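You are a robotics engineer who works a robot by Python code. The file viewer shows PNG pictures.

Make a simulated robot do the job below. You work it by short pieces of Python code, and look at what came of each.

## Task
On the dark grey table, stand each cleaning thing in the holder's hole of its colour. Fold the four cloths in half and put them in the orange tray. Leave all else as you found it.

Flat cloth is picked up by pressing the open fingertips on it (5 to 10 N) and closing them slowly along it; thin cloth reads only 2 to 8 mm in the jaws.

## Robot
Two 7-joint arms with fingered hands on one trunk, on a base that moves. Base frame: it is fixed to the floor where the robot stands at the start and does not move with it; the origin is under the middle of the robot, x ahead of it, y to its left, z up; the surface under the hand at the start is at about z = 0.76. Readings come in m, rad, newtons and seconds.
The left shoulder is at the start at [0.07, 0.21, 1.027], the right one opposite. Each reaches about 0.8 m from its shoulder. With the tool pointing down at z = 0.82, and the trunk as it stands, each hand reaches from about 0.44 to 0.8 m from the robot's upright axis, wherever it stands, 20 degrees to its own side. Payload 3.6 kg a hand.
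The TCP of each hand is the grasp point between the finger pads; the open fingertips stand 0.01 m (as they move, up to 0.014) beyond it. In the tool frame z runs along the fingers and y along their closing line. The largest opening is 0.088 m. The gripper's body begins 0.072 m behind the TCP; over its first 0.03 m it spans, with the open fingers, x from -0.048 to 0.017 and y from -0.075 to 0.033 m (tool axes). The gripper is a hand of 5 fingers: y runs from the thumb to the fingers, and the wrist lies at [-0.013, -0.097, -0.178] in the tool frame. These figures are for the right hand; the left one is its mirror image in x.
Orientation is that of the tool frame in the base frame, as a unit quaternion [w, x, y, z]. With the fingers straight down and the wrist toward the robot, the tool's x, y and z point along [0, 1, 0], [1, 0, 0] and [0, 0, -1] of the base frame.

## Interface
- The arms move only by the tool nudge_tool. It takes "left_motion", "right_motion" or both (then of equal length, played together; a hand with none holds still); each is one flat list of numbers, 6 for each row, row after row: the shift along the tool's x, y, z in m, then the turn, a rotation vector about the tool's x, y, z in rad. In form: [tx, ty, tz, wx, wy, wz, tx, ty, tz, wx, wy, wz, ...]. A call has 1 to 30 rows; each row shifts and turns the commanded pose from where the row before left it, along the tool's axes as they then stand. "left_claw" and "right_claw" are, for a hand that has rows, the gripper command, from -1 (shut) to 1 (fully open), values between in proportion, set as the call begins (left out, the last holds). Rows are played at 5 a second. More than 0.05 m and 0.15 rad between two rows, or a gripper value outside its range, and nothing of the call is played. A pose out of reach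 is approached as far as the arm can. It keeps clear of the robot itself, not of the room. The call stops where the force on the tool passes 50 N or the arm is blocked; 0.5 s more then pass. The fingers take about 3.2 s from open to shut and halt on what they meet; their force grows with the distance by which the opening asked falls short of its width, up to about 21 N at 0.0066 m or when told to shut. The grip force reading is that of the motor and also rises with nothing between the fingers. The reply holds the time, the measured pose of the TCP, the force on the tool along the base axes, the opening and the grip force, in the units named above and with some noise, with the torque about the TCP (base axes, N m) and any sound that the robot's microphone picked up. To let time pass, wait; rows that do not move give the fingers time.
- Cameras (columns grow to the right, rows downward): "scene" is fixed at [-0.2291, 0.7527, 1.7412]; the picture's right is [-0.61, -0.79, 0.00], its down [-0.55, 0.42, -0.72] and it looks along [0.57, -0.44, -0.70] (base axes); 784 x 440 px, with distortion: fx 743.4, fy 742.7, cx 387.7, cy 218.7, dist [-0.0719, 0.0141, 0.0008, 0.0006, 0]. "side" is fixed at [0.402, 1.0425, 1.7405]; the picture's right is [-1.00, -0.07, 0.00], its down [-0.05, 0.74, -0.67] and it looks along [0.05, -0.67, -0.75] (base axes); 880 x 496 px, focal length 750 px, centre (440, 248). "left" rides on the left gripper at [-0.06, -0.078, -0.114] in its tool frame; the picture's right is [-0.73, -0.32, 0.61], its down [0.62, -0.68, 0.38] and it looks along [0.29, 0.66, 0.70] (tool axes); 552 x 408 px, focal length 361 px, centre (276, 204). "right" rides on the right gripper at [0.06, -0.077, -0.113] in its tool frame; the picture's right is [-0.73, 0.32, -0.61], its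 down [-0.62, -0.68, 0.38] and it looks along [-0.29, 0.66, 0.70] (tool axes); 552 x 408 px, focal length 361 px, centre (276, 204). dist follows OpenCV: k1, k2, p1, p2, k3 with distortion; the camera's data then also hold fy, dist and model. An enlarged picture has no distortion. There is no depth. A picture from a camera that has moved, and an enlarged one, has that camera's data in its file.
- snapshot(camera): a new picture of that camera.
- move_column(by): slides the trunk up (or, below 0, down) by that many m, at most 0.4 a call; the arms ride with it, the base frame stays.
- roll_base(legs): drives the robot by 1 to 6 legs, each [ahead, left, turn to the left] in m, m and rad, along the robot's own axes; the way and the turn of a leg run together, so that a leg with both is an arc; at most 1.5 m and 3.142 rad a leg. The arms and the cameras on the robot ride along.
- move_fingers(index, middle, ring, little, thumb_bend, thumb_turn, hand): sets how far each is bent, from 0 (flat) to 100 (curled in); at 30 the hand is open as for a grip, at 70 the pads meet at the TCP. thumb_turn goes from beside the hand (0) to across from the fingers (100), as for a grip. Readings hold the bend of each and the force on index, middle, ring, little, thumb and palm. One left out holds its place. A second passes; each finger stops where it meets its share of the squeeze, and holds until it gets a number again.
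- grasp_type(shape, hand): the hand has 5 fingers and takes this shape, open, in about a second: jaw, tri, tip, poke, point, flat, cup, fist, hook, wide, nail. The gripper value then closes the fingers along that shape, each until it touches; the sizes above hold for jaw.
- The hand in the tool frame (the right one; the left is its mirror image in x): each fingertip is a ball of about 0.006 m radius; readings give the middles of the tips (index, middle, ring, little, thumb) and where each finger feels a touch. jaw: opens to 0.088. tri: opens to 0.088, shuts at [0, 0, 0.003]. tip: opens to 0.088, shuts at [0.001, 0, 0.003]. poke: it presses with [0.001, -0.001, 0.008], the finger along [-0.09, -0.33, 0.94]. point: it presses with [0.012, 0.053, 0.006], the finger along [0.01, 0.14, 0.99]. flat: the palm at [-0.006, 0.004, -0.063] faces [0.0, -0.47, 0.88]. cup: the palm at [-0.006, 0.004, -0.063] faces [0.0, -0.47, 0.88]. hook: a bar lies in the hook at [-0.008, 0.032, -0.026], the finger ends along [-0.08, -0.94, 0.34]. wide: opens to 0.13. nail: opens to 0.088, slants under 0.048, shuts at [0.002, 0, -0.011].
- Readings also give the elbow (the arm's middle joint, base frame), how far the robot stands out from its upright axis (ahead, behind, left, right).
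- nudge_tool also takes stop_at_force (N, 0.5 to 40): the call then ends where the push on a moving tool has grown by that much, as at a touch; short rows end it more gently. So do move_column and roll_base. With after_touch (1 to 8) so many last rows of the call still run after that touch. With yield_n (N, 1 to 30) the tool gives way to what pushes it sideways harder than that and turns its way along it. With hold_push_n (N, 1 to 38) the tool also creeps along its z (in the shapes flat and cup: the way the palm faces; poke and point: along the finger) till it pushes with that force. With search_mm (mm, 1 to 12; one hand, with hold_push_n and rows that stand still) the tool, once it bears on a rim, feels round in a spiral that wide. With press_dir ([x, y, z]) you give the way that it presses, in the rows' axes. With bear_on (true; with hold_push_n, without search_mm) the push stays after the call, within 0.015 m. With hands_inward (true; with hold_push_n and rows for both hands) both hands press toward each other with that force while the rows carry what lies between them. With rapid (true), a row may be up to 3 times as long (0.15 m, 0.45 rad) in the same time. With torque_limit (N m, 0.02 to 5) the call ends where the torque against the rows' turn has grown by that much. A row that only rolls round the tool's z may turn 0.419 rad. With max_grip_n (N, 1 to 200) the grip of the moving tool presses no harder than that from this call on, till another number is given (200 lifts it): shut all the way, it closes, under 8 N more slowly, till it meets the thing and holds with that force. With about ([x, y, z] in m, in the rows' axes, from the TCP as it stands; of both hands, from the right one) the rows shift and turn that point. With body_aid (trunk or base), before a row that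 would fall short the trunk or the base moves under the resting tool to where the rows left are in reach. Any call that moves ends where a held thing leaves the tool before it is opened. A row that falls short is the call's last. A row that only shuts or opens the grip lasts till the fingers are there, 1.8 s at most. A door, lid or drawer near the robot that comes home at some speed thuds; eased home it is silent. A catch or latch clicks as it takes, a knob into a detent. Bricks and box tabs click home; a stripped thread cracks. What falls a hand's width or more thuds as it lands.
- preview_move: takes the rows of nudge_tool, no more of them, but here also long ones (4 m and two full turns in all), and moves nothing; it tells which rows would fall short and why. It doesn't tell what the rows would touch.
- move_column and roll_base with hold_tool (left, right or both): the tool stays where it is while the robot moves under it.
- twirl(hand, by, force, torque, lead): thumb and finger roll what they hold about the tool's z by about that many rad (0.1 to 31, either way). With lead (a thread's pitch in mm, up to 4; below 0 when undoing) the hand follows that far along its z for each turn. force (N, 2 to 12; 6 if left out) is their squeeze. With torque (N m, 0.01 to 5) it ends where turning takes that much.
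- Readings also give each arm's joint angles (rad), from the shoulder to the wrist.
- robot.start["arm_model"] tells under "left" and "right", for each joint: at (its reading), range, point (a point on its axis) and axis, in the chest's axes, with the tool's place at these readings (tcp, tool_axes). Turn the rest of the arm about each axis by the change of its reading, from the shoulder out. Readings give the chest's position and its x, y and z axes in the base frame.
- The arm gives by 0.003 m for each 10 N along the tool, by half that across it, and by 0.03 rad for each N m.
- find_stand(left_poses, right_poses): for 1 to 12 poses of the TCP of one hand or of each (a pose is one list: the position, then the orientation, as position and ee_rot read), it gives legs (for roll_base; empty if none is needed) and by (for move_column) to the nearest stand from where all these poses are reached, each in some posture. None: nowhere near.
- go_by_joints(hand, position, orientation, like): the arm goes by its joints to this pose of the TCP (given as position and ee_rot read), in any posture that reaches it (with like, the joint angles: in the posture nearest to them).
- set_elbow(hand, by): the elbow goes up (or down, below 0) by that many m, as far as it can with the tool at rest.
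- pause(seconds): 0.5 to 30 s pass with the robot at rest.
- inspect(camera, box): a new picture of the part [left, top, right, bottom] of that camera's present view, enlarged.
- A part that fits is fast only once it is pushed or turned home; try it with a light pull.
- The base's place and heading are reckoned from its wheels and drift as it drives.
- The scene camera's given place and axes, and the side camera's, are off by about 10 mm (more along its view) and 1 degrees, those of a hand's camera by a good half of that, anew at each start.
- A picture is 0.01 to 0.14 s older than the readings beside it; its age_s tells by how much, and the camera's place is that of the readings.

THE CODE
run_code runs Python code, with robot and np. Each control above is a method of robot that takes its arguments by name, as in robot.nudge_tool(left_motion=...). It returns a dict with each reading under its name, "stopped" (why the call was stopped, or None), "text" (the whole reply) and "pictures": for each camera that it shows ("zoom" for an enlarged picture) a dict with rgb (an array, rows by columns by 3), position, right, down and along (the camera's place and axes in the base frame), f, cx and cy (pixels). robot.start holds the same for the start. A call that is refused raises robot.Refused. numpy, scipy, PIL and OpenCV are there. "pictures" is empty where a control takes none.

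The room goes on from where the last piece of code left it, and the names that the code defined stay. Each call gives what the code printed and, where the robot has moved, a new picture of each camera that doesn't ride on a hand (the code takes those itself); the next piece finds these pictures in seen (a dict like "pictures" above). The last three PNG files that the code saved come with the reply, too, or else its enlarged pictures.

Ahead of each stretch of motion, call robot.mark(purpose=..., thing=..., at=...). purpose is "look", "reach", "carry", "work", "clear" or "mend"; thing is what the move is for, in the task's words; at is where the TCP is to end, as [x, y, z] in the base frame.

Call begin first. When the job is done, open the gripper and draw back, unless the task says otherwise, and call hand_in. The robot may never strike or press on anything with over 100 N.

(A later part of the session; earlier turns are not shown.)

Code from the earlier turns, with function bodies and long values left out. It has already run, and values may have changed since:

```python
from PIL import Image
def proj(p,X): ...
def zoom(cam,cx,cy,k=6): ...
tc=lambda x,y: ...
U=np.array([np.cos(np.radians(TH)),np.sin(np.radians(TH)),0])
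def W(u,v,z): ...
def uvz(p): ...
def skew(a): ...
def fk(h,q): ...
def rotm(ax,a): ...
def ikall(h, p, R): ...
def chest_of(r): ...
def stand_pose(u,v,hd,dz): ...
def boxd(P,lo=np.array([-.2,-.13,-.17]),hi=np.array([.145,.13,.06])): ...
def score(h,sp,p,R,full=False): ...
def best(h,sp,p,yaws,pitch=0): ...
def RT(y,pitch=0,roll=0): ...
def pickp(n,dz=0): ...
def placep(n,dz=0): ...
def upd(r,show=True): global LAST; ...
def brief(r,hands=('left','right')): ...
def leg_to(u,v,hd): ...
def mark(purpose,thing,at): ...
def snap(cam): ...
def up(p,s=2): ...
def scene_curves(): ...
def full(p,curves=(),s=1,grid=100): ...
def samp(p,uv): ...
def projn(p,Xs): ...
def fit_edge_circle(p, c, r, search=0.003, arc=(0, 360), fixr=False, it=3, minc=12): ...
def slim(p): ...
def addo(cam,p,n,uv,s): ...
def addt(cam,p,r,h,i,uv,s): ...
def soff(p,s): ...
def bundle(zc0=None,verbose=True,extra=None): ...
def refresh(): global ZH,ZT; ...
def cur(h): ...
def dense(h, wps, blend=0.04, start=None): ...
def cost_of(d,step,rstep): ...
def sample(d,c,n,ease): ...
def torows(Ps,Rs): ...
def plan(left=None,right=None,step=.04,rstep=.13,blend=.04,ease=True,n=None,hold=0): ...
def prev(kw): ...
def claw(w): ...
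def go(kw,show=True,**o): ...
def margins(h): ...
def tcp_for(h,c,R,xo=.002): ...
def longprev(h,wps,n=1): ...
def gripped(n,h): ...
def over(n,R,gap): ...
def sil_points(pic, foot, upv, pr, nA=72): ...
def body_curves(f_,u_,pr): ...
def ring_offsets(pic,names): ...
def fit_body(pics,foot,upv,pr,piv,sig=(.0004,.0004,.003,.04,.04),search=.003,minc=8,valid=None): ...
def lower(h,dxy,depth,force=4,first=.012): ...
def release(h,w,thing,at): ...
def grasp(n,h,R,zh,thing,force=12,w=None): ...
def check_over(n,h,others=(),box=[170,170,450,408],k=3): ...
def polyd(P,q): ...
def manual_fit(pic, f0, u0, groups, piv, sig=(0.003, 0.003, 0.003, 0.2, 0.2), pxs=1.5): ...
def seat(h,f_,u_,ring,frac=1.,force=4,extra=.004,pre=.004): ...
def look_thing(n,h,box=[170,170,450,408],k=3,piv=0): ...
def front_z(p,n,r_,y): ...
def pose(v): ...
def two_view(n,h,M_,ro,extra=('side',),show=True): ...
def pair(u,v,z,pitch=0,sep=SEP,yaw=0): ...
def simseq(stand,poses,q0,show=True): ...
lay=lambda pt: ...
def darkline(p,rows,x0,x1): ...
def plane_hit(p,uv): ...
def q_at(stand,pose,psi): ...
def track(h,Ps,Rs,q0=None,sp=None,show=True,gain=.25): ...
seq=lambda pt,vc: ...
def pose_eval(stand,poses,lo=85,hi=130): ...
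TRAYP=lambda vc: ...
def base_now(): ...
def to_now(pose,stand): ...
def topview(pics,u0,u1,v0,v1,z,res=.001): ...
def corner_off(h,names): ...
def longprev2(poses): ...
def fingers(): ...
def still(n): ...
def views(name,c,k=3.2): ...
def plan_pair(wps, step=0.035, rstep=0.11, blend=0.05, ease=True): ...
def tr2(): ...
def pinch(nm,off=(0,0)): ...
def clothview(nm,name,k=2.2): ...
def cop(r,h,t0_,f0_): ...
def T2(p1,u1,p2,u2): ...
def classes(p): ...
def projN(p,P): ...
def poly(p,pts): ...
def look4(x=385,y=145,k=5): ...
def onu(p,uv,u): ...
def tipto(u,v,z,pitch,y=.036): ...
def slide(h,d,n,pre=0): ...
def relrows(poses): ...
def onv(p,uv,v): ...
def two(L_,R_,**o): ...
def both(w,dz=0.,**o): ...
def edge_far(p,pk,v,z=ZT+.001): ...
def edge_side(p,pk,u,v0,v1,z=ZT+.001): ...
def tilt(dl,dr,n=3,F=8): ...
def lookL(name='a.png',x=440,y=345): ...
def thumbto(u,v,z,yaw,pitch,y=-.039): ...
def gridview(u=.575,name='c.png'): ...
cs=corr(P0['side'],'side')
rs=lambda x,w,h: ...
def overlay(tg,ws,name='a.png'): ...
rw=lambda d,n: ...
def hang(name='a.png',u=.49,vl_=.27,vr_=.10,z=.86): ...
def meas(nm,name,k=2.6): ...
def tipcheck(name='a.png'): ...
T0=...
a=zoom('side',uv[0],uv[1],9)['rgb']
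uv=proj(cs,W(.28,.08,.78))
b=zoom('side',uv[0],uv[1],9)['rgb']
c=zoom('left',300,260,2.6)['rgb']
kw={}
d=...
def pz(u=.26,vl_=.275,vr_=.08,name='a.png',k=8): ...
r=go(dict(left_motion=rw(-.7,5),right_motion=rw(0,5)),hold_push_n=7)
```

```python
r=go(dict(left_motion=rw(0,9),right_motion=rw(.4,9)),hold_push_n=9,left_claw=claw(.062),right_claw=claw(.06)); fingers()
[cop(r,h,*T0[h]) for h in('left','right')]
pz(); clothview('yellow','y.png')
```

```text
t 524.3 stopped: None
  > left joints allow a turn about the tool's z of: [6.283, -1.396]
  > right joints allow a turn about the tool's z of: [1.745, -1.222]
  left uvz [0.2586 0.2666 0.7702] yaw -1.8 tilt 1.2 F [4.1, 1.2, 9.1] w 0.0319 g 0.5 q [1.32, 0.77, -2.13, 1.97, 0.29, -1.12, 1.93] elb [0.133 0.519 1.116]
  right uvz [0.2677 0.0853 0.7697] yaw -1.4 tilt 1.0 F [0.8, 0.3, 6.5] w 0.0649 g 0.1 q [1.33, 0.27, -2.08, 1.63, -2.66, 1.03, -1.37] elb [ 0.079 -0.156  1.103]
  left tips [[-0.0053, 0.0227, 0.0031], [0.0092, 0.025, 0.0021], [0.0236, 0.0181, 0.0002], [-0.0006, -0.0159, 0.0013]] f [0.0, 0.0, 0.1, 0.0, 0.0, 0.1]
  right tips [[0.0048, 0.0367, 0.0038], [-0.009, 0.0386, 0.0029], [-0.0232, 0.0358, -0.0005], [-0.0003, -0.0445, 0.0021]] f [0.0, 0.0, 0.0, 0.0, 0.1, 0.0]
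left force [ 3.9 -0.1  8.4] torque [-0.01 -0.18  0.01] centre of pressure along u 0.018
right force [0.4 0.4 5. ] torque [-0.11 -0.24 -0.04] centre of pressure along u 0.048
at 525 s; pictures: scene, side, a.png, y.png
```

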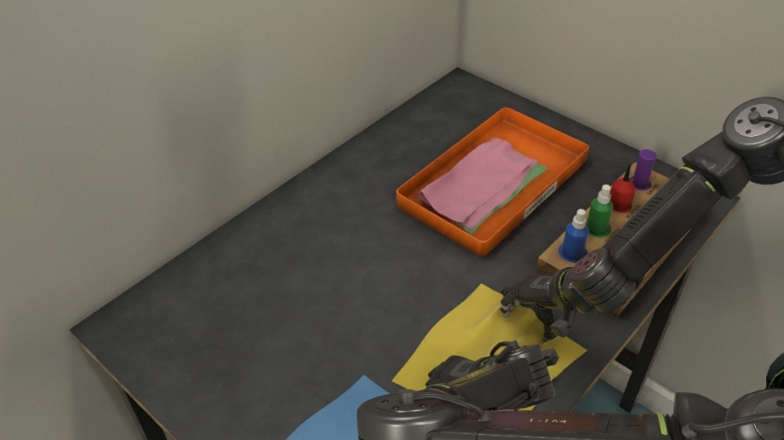

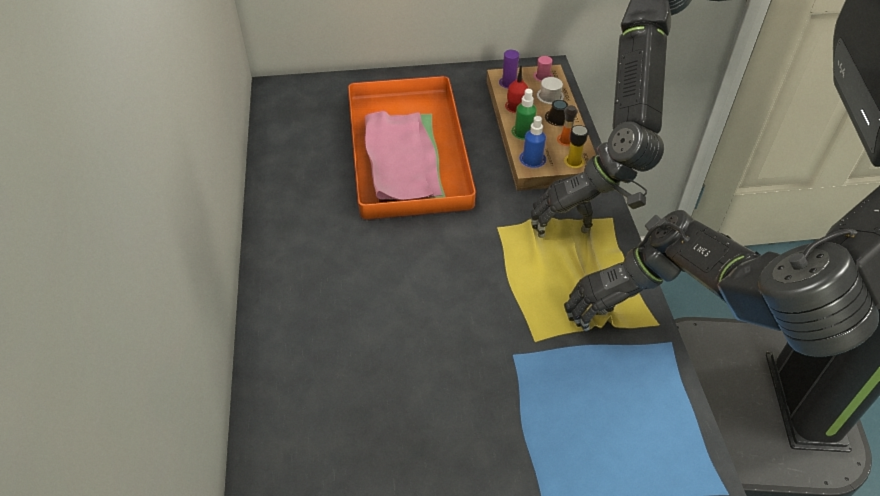

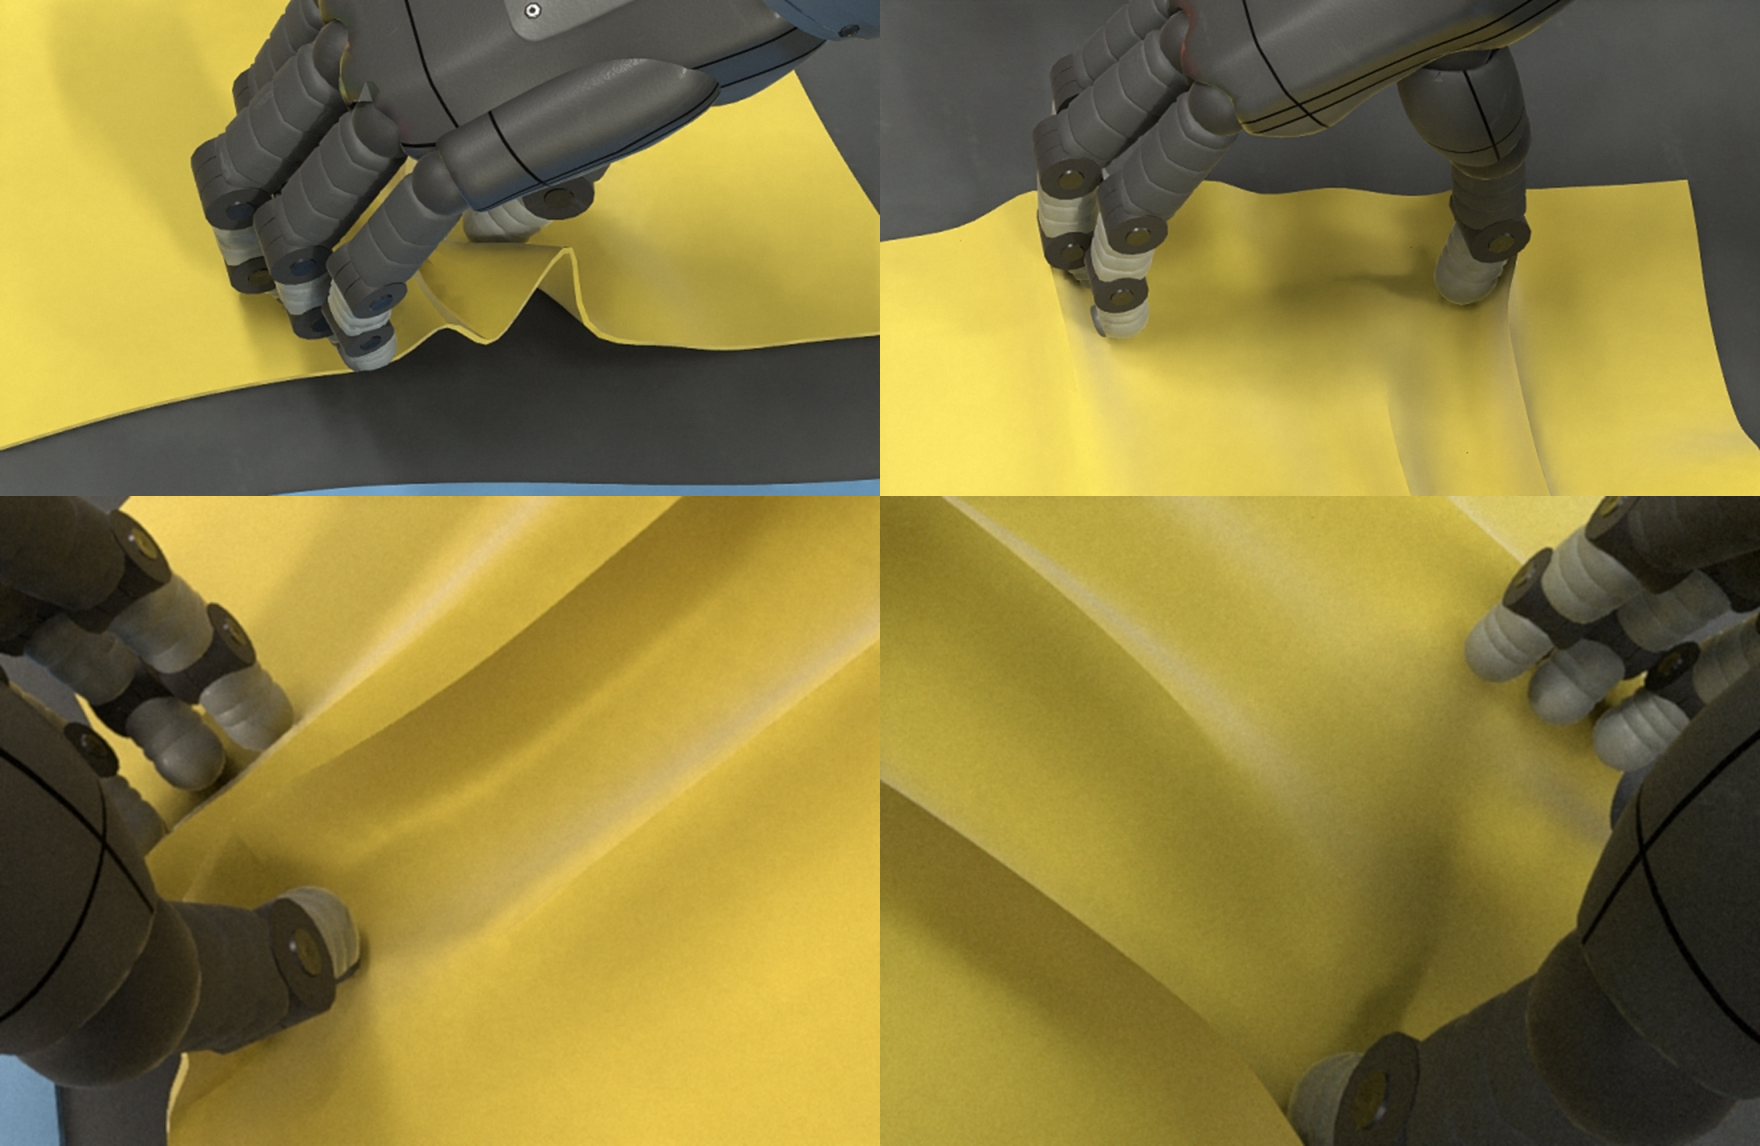

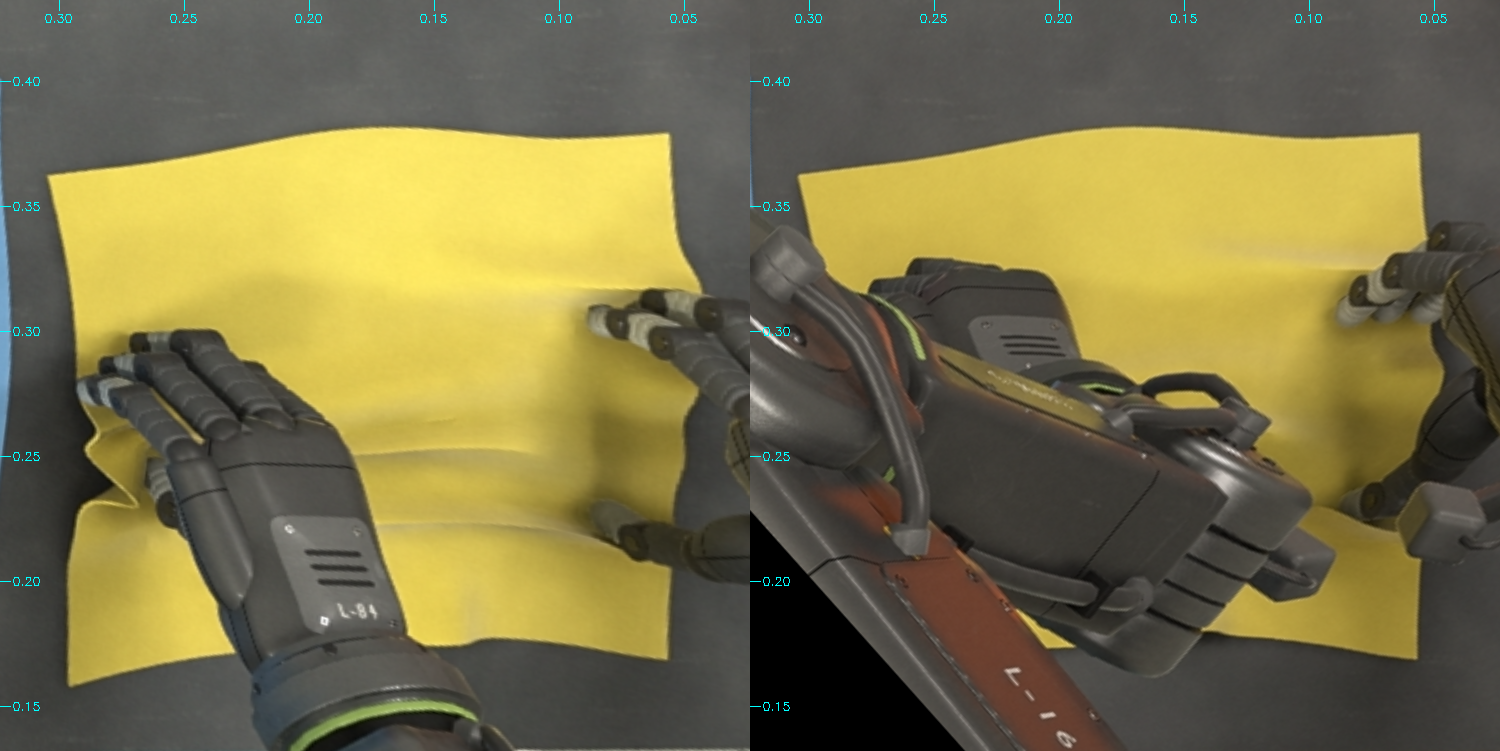

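```python
r=go(dict(left_motion=rw(.5,8)),hold_push_n=5,left_claw=claw(.07)); fingers()
cop(r,'left',*T0['left'])
pz(); clothview('yellow','y.png')
```

```text
t 527.0 stopped: None
  > left joints allow a turn about the tool's z of: [6.283, -1.396]
  left uvz [0.2571 0.2673 0.7707] yaw -1.8 tilt 1.0 F [1.2, 0.5, 1.5] w 0.0701 g 0.1 q [1.32, 0.78, -2.13, 1.97, 0.3, -1.12, 1.93] elb [0.132 0.52  1.116]
  left tips [[-0.0045, 0.0392, 0.0031], [0.0098, 0.0418, 0.0029], [0.023, 0.0413, 0.0002], [0.0005, -0.0458, 0.0023]] f [0.0, 0.1, 0.0, 0.0, 0.0, 0.0]
  right tips [[0.0048, 0.0367, 0.0038], [-0.0087, 0.0357, 0.0027], [-0.0232, 0.0358, -0.0005], [0.0001, -0.0364, 0.0026]] f [0.0, 0.1, 0.0, 0.0, 0.0, 0.0]
left force [ 0.9 -0.2  0.8] torque [0.01 0.08 0.  ] centre of pressure along u -0.110
at 527 s; pictures: scene, side, a.png, y.png
```

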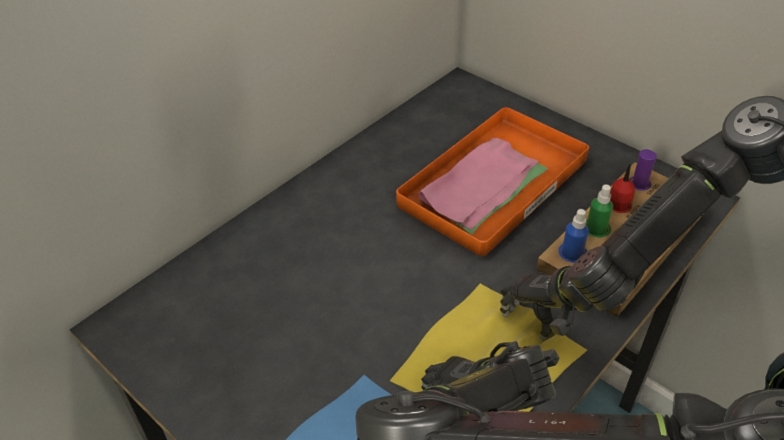

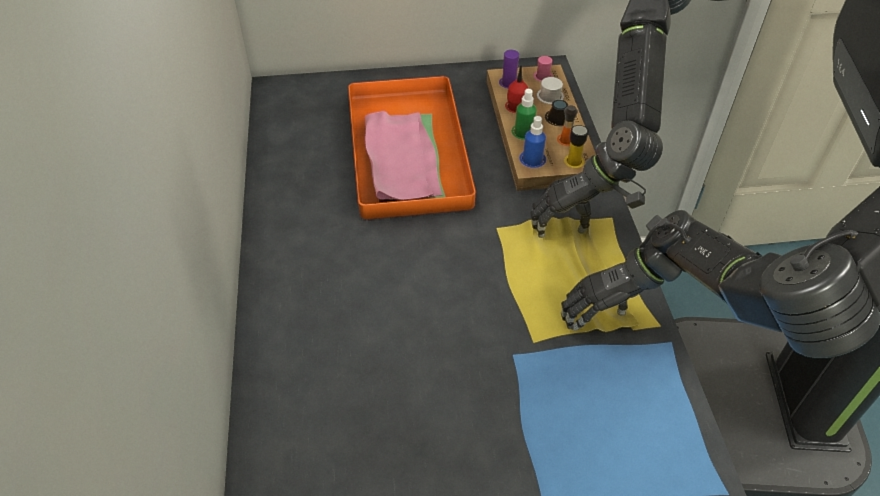

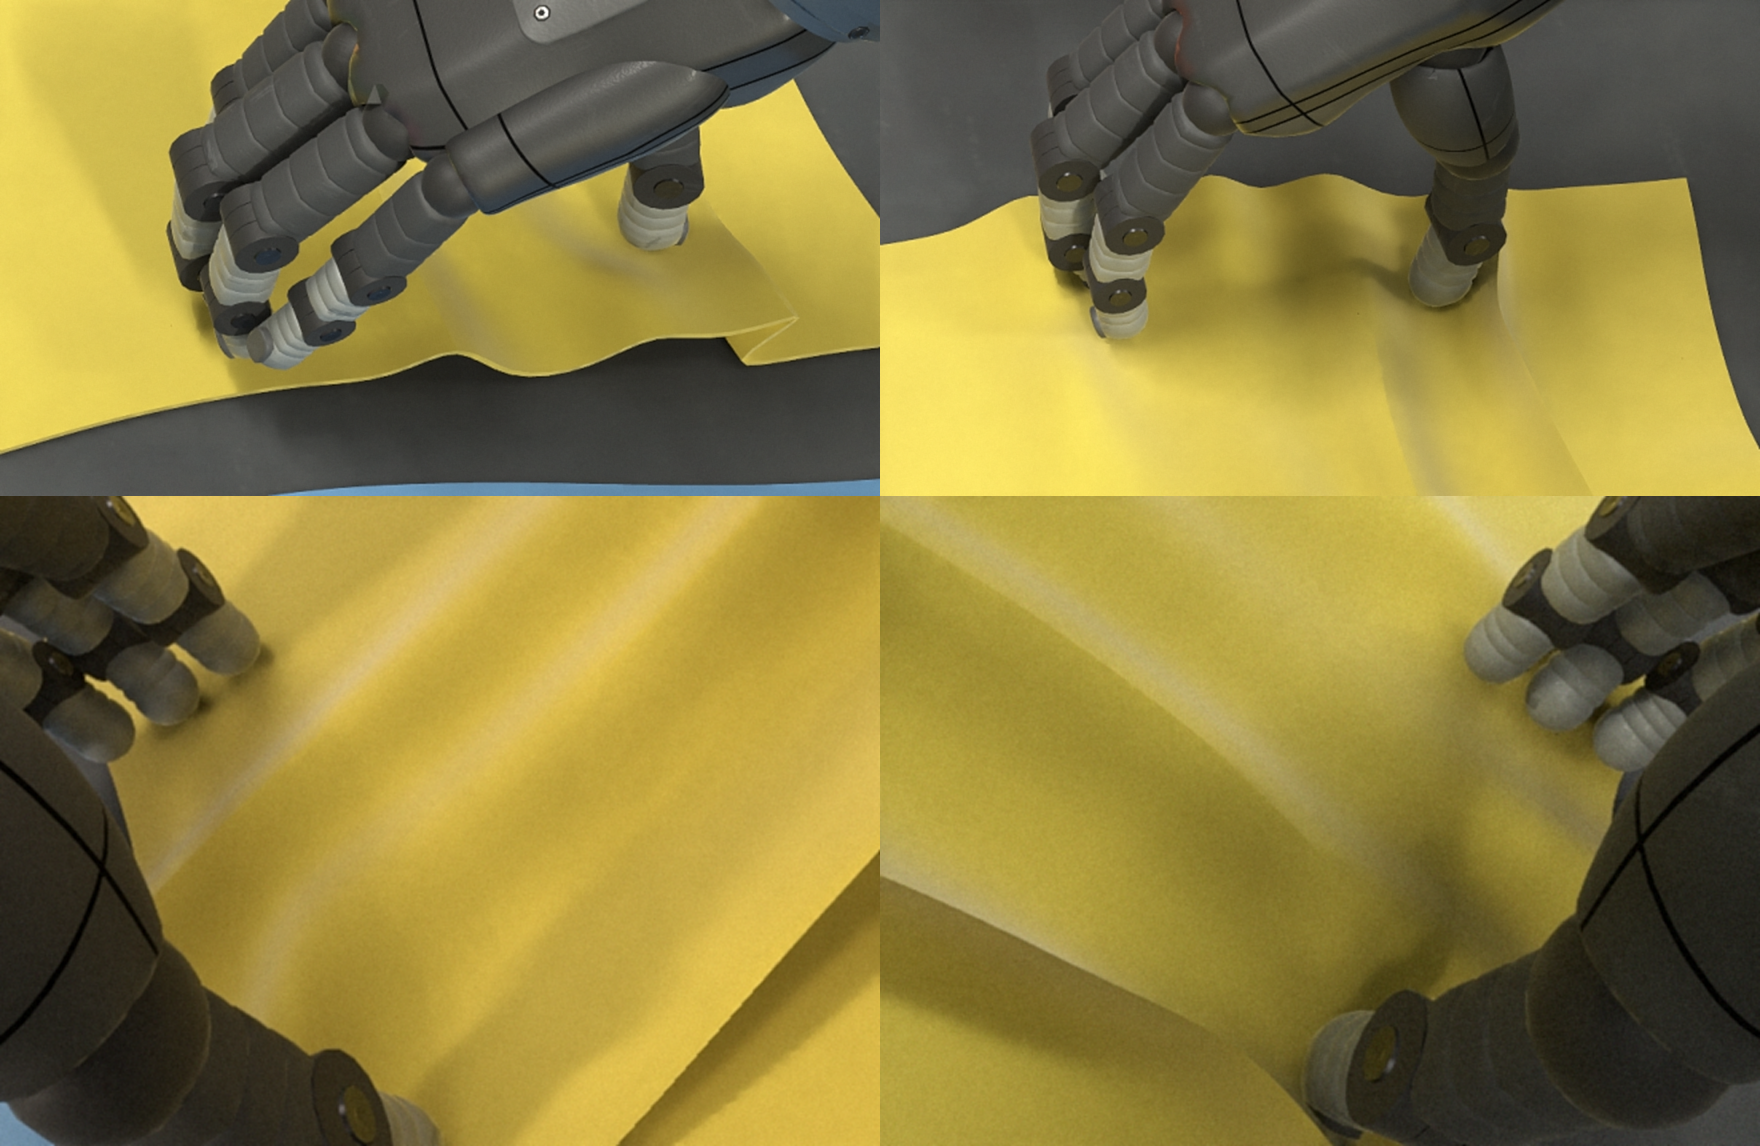

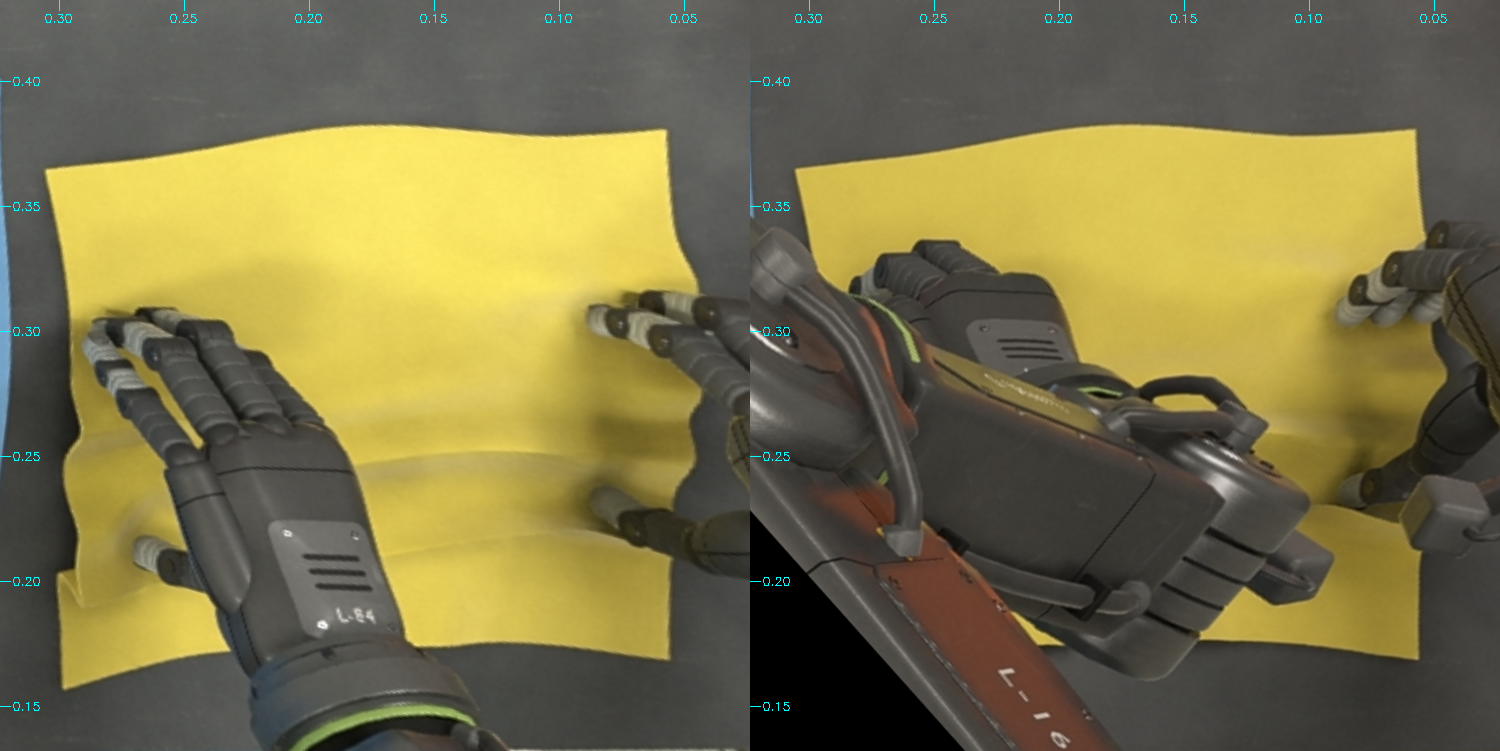

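```python
mark('reach','yellow cloth',W(.258,.177,.771))
go(plan(left=[(W(.256,.2675,.779),RT(-1,1.))],right=[(W(.2675,.0853,.779),RT(-1,.8))],n=1,ease=False),show=False)
r=go(plan(left=[(W(.249,.267,.780),RT(3,1.1))],right=[(W(.2665,.086,.780),RT(3,.9))],n=5,ease=False),left_claw=claw(.036),right_claw=claw(.036),show=False)
r=go(plan(left=[(W(.249,.267,.7735),RT(3,1.1))],right=[(W(.2665,.086,.7735),RT(3,.9))],n=1,ease=False,hold=1),show=False)
T0={h:(np.array(r[h+'_torque']),np.array(r[h+'_wrist_force'])) for h in('left','right')}
mark('work','yellow cloth',W(.258,.177,.77))
r=go(still(6),hold_push_n=7); fingers()
[cop(r,h,*T0[h]) for h in('left','right')]
pz(); clothview('yellow','y.png')
```

```text
t 532.1 stopped: None
  > left joints allow a turn about the tool's z of: [6.283, -1.222]
  > right joints allow a turn about the tool's z of: [1.745, -1.222]
  left uvz [0.2493 0.2666 0.771 ] yaw 2.9 tilt 0.7 F [0.4, 0.2, 8.8] w 0.0356 g 0.1 q [1.29, 0.77, -2.09, 1.99, 0.31, -1.2, 1.98] elb [0.131 0.518 1.109]
  right uvz [0.2669 0.0863 0.771 ] yaw 2.9 tilt 0.9 F [0.7, 0.5, 7.3] w 0.0352 g 0.0 q [1.34, 0.29, -2.09, 1.64, -2.66, 0.97, -1.42] elb [ 0.079 -0.162  1.107]
  left tips [[-0.0052, 0.0238, 0.0032], [0.0094, 0.0235, 0.0029], [0.0232, 0.0251, 0.0015], [0.0, -0.0241, 0.0026]] f [0.0, 0.1, 0.0, 0.0, 0.1, 0.0]
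  right tips [[0.0057, 0.024, 0.0035], [-0.008, 0.0243, 0.0024], [-0.0238, 0.0241, -0.0008], [0.0007, -0.0239, 0.0027]] f [0.0, 0.1, 0.0, 0.0, 0.1, 0.0]
left force [ 0.2 -0.4  8.1] torque [0.02 0.24 0.03] centre of pressure along u -0.030
right force [0.9 0.5 5.6] torque [-0.05  0.16 -0.02] centre of pressure along u -0.031
at 532 s; pictures: scene, side, a.png, y.png
```

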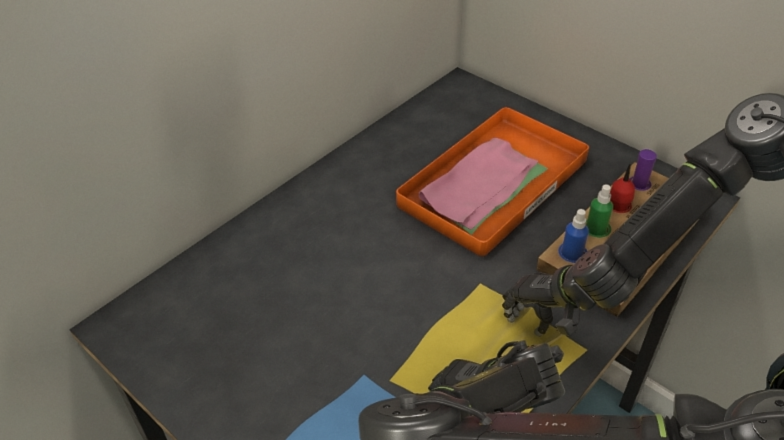

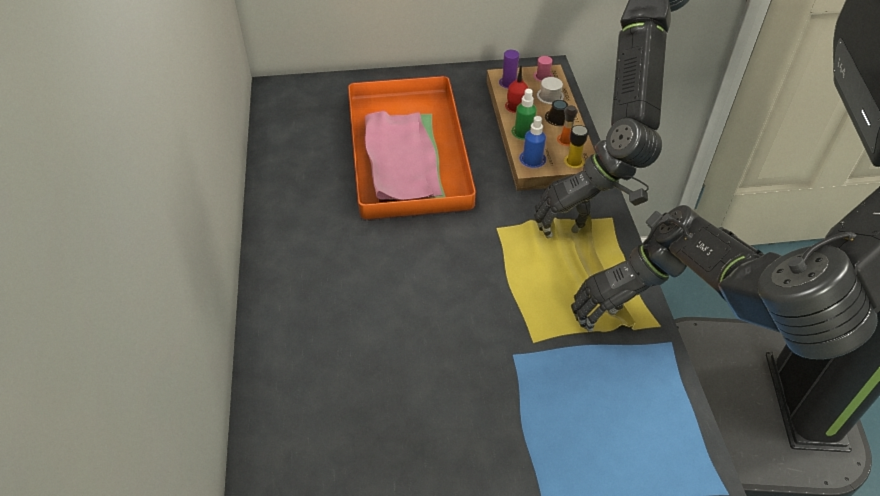

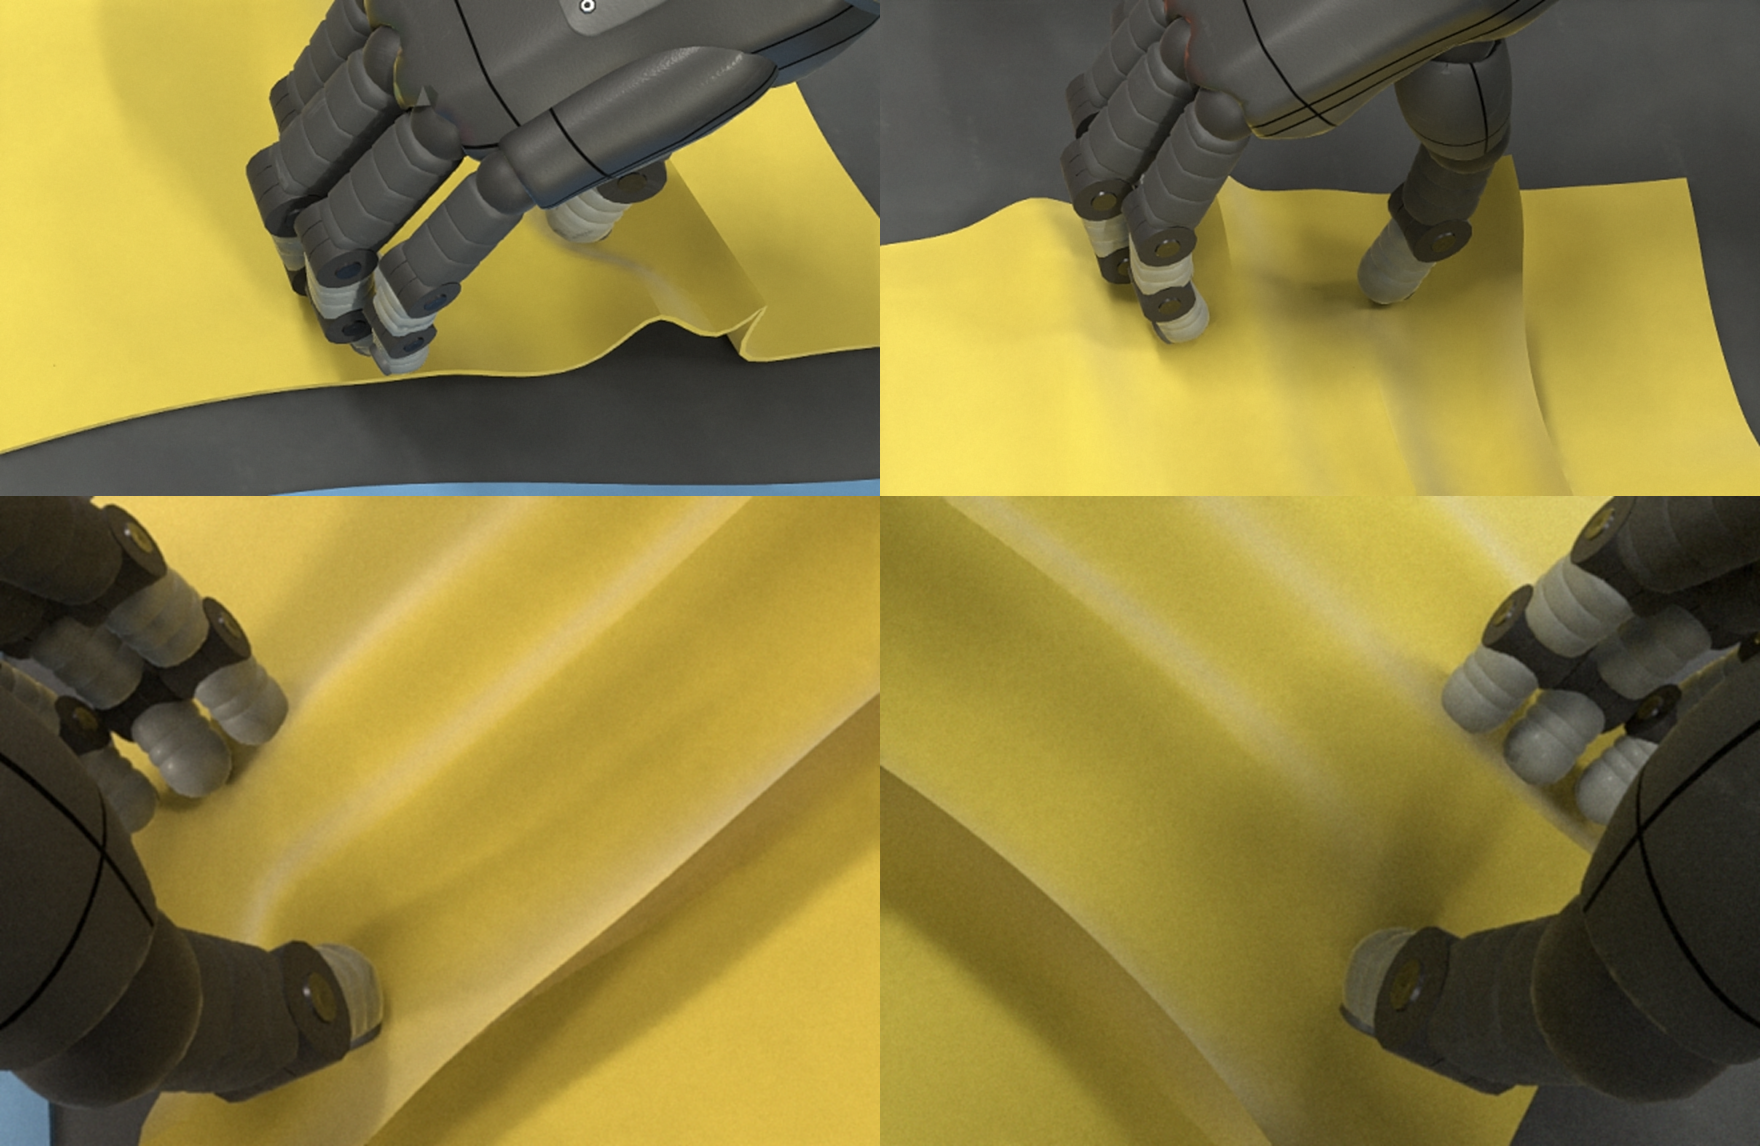

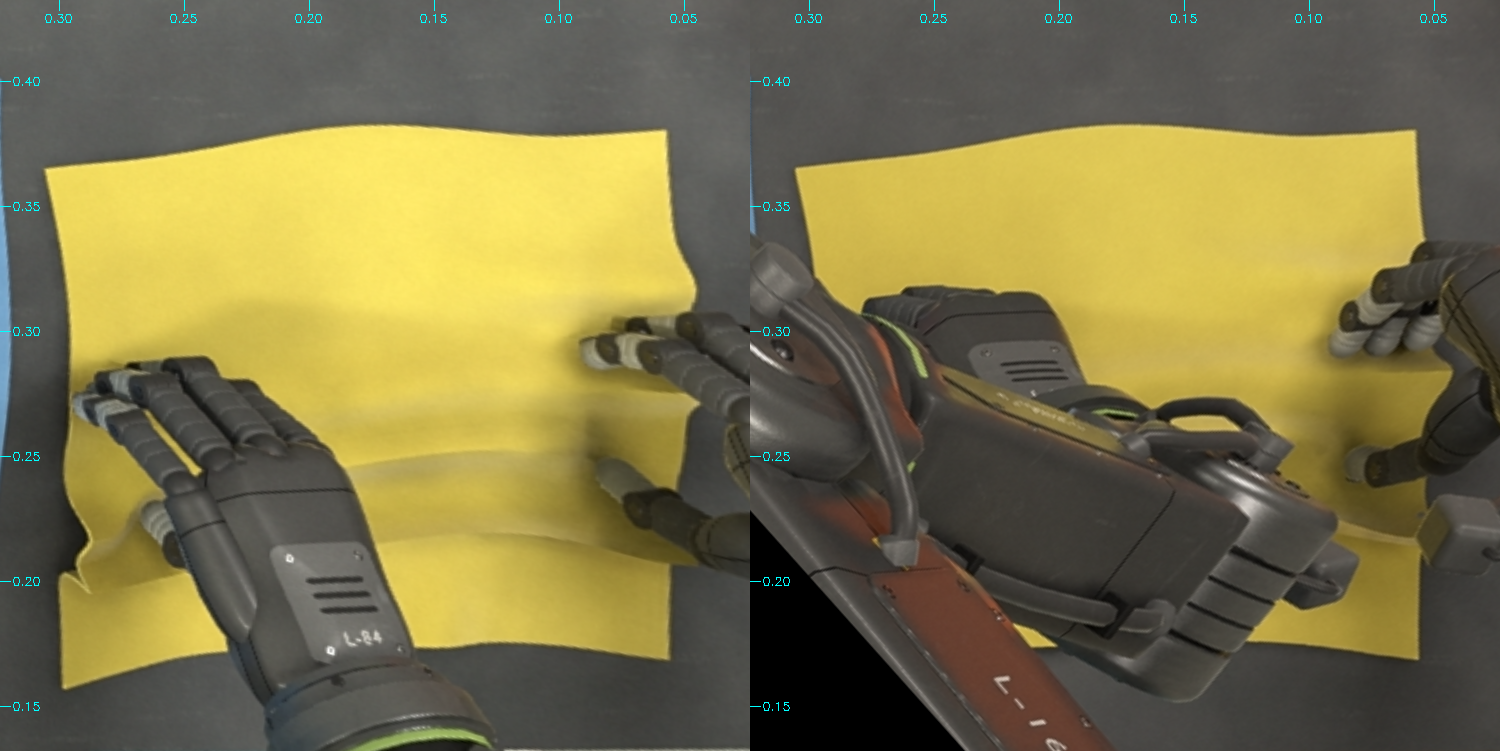

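```python
print(tilt(-.9,-.9,n=3,F=7.5))
```

```text
t 533.3 stopped: None
  > left joints allow a turn about the tool's z of: [6.283, -1.396]
  > right joints allow a turn about the tool's z of: [1.745, -1.047]
  left uvz [0.2492 0.2669 0.7706] yaw 2.9 tilt 0.2 F [1.0, 2.0, 6.4] w 0.0371 g 0.1 q [1.29, 0.77, -2.09, 1.99, 0.32, -1.2, 1.97] elb [0.131 0.518 1.11 ]
  right uvz [0.2673 0.0862 0.7709] yaw 3.0 tilt 0.3 F [1.0, -0.1, 6.7] w 0.0345 g 0.0 q [1.35, 0.29, -2.09, 1.63, -2.64, 0.96, -1.44] elb [ 0.079 -0.162  1.108]
left force [1.2 1.3 5.7] torque [ 0.01 -0.    0.03] centre of pressure along u -0.002
right force [ 1.1 -0.1  5. ] torque [-0.06  0.08 -0.02] centre of pressure along u -0.019
[np.float64(-0.0015135398067232656), np.float64(-0.018829510191064578)]
at 533 s; pictures: scene, side
```

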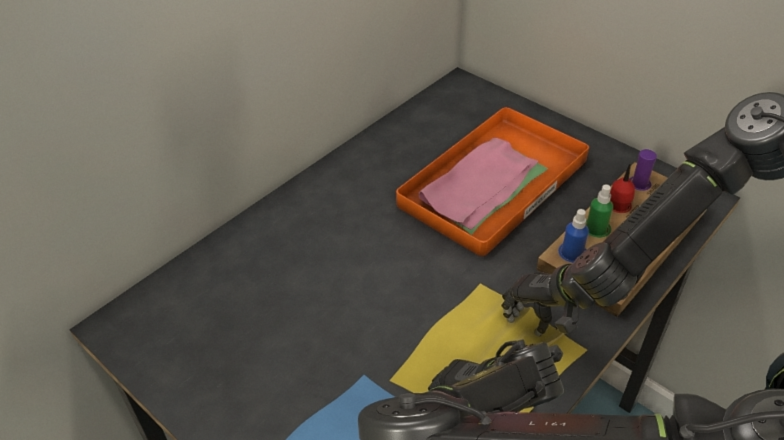

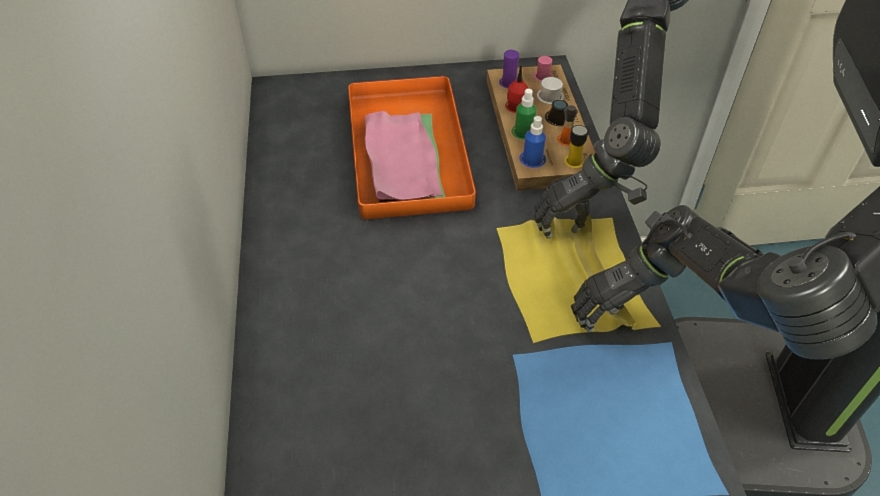

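```python
r=go(dict(left_motion=rw(.2,8),right_motion=rw(-.15,8)),hold_push_n=8,left_claw=-1,right_claw=-1,max_grip_n=200); fingers()
pz(k=9); clothview('yellow','y.png')
```

```text
t 535.8 stopped: None
  > left joints allow a turn about the tool's z of: [6.283, -1.396]
  > right joints allow a turn about the tool's z of: [1.745, -1.047]
  left uvz [0.2489 0.2662 0.7705] yaw 2.9 tilt 0.1 F [0.5, -0.9, 6.9] w 0.0035 g 20.8 q [1.29, 0.77, -2.09, 1.99, 0.33, -1.2, 1.97] elb [0.131 0.518 1.109]
  right uvz [0.2673 0.0857 0.7698] yaw 2.9 tilt 0.1 F [1.1, -0.7, 8.2] w 0.0 g 20.9 q [1.34, 0.28, -2.09, 1.62, -2.64, 0.96, -1.44] elb [ 0.079 -0.16   1.108]
  left tips [[-0.005, 0.0024, 0.0027], [0.0099, 0.005, 0.0031], [0.0238, 0.0012, -0.0006], [0.0012, -0.007, 0.0002]] f [0.0, 0.1, 0.0, 0.1, 0.1, 0.1]
  right tips [[0.0095, 0.0025, 0.0031], [-0.01, -0.0014, 0.002], [-0.0231, -0.0003, 0.001], [0.0035, -0.0056, -0.0008]] f [0.0, 0.0, 0.1, 0.0, 0.0, 0.1]
at 536 s; pictures: scene, side, a.png, y.png
```

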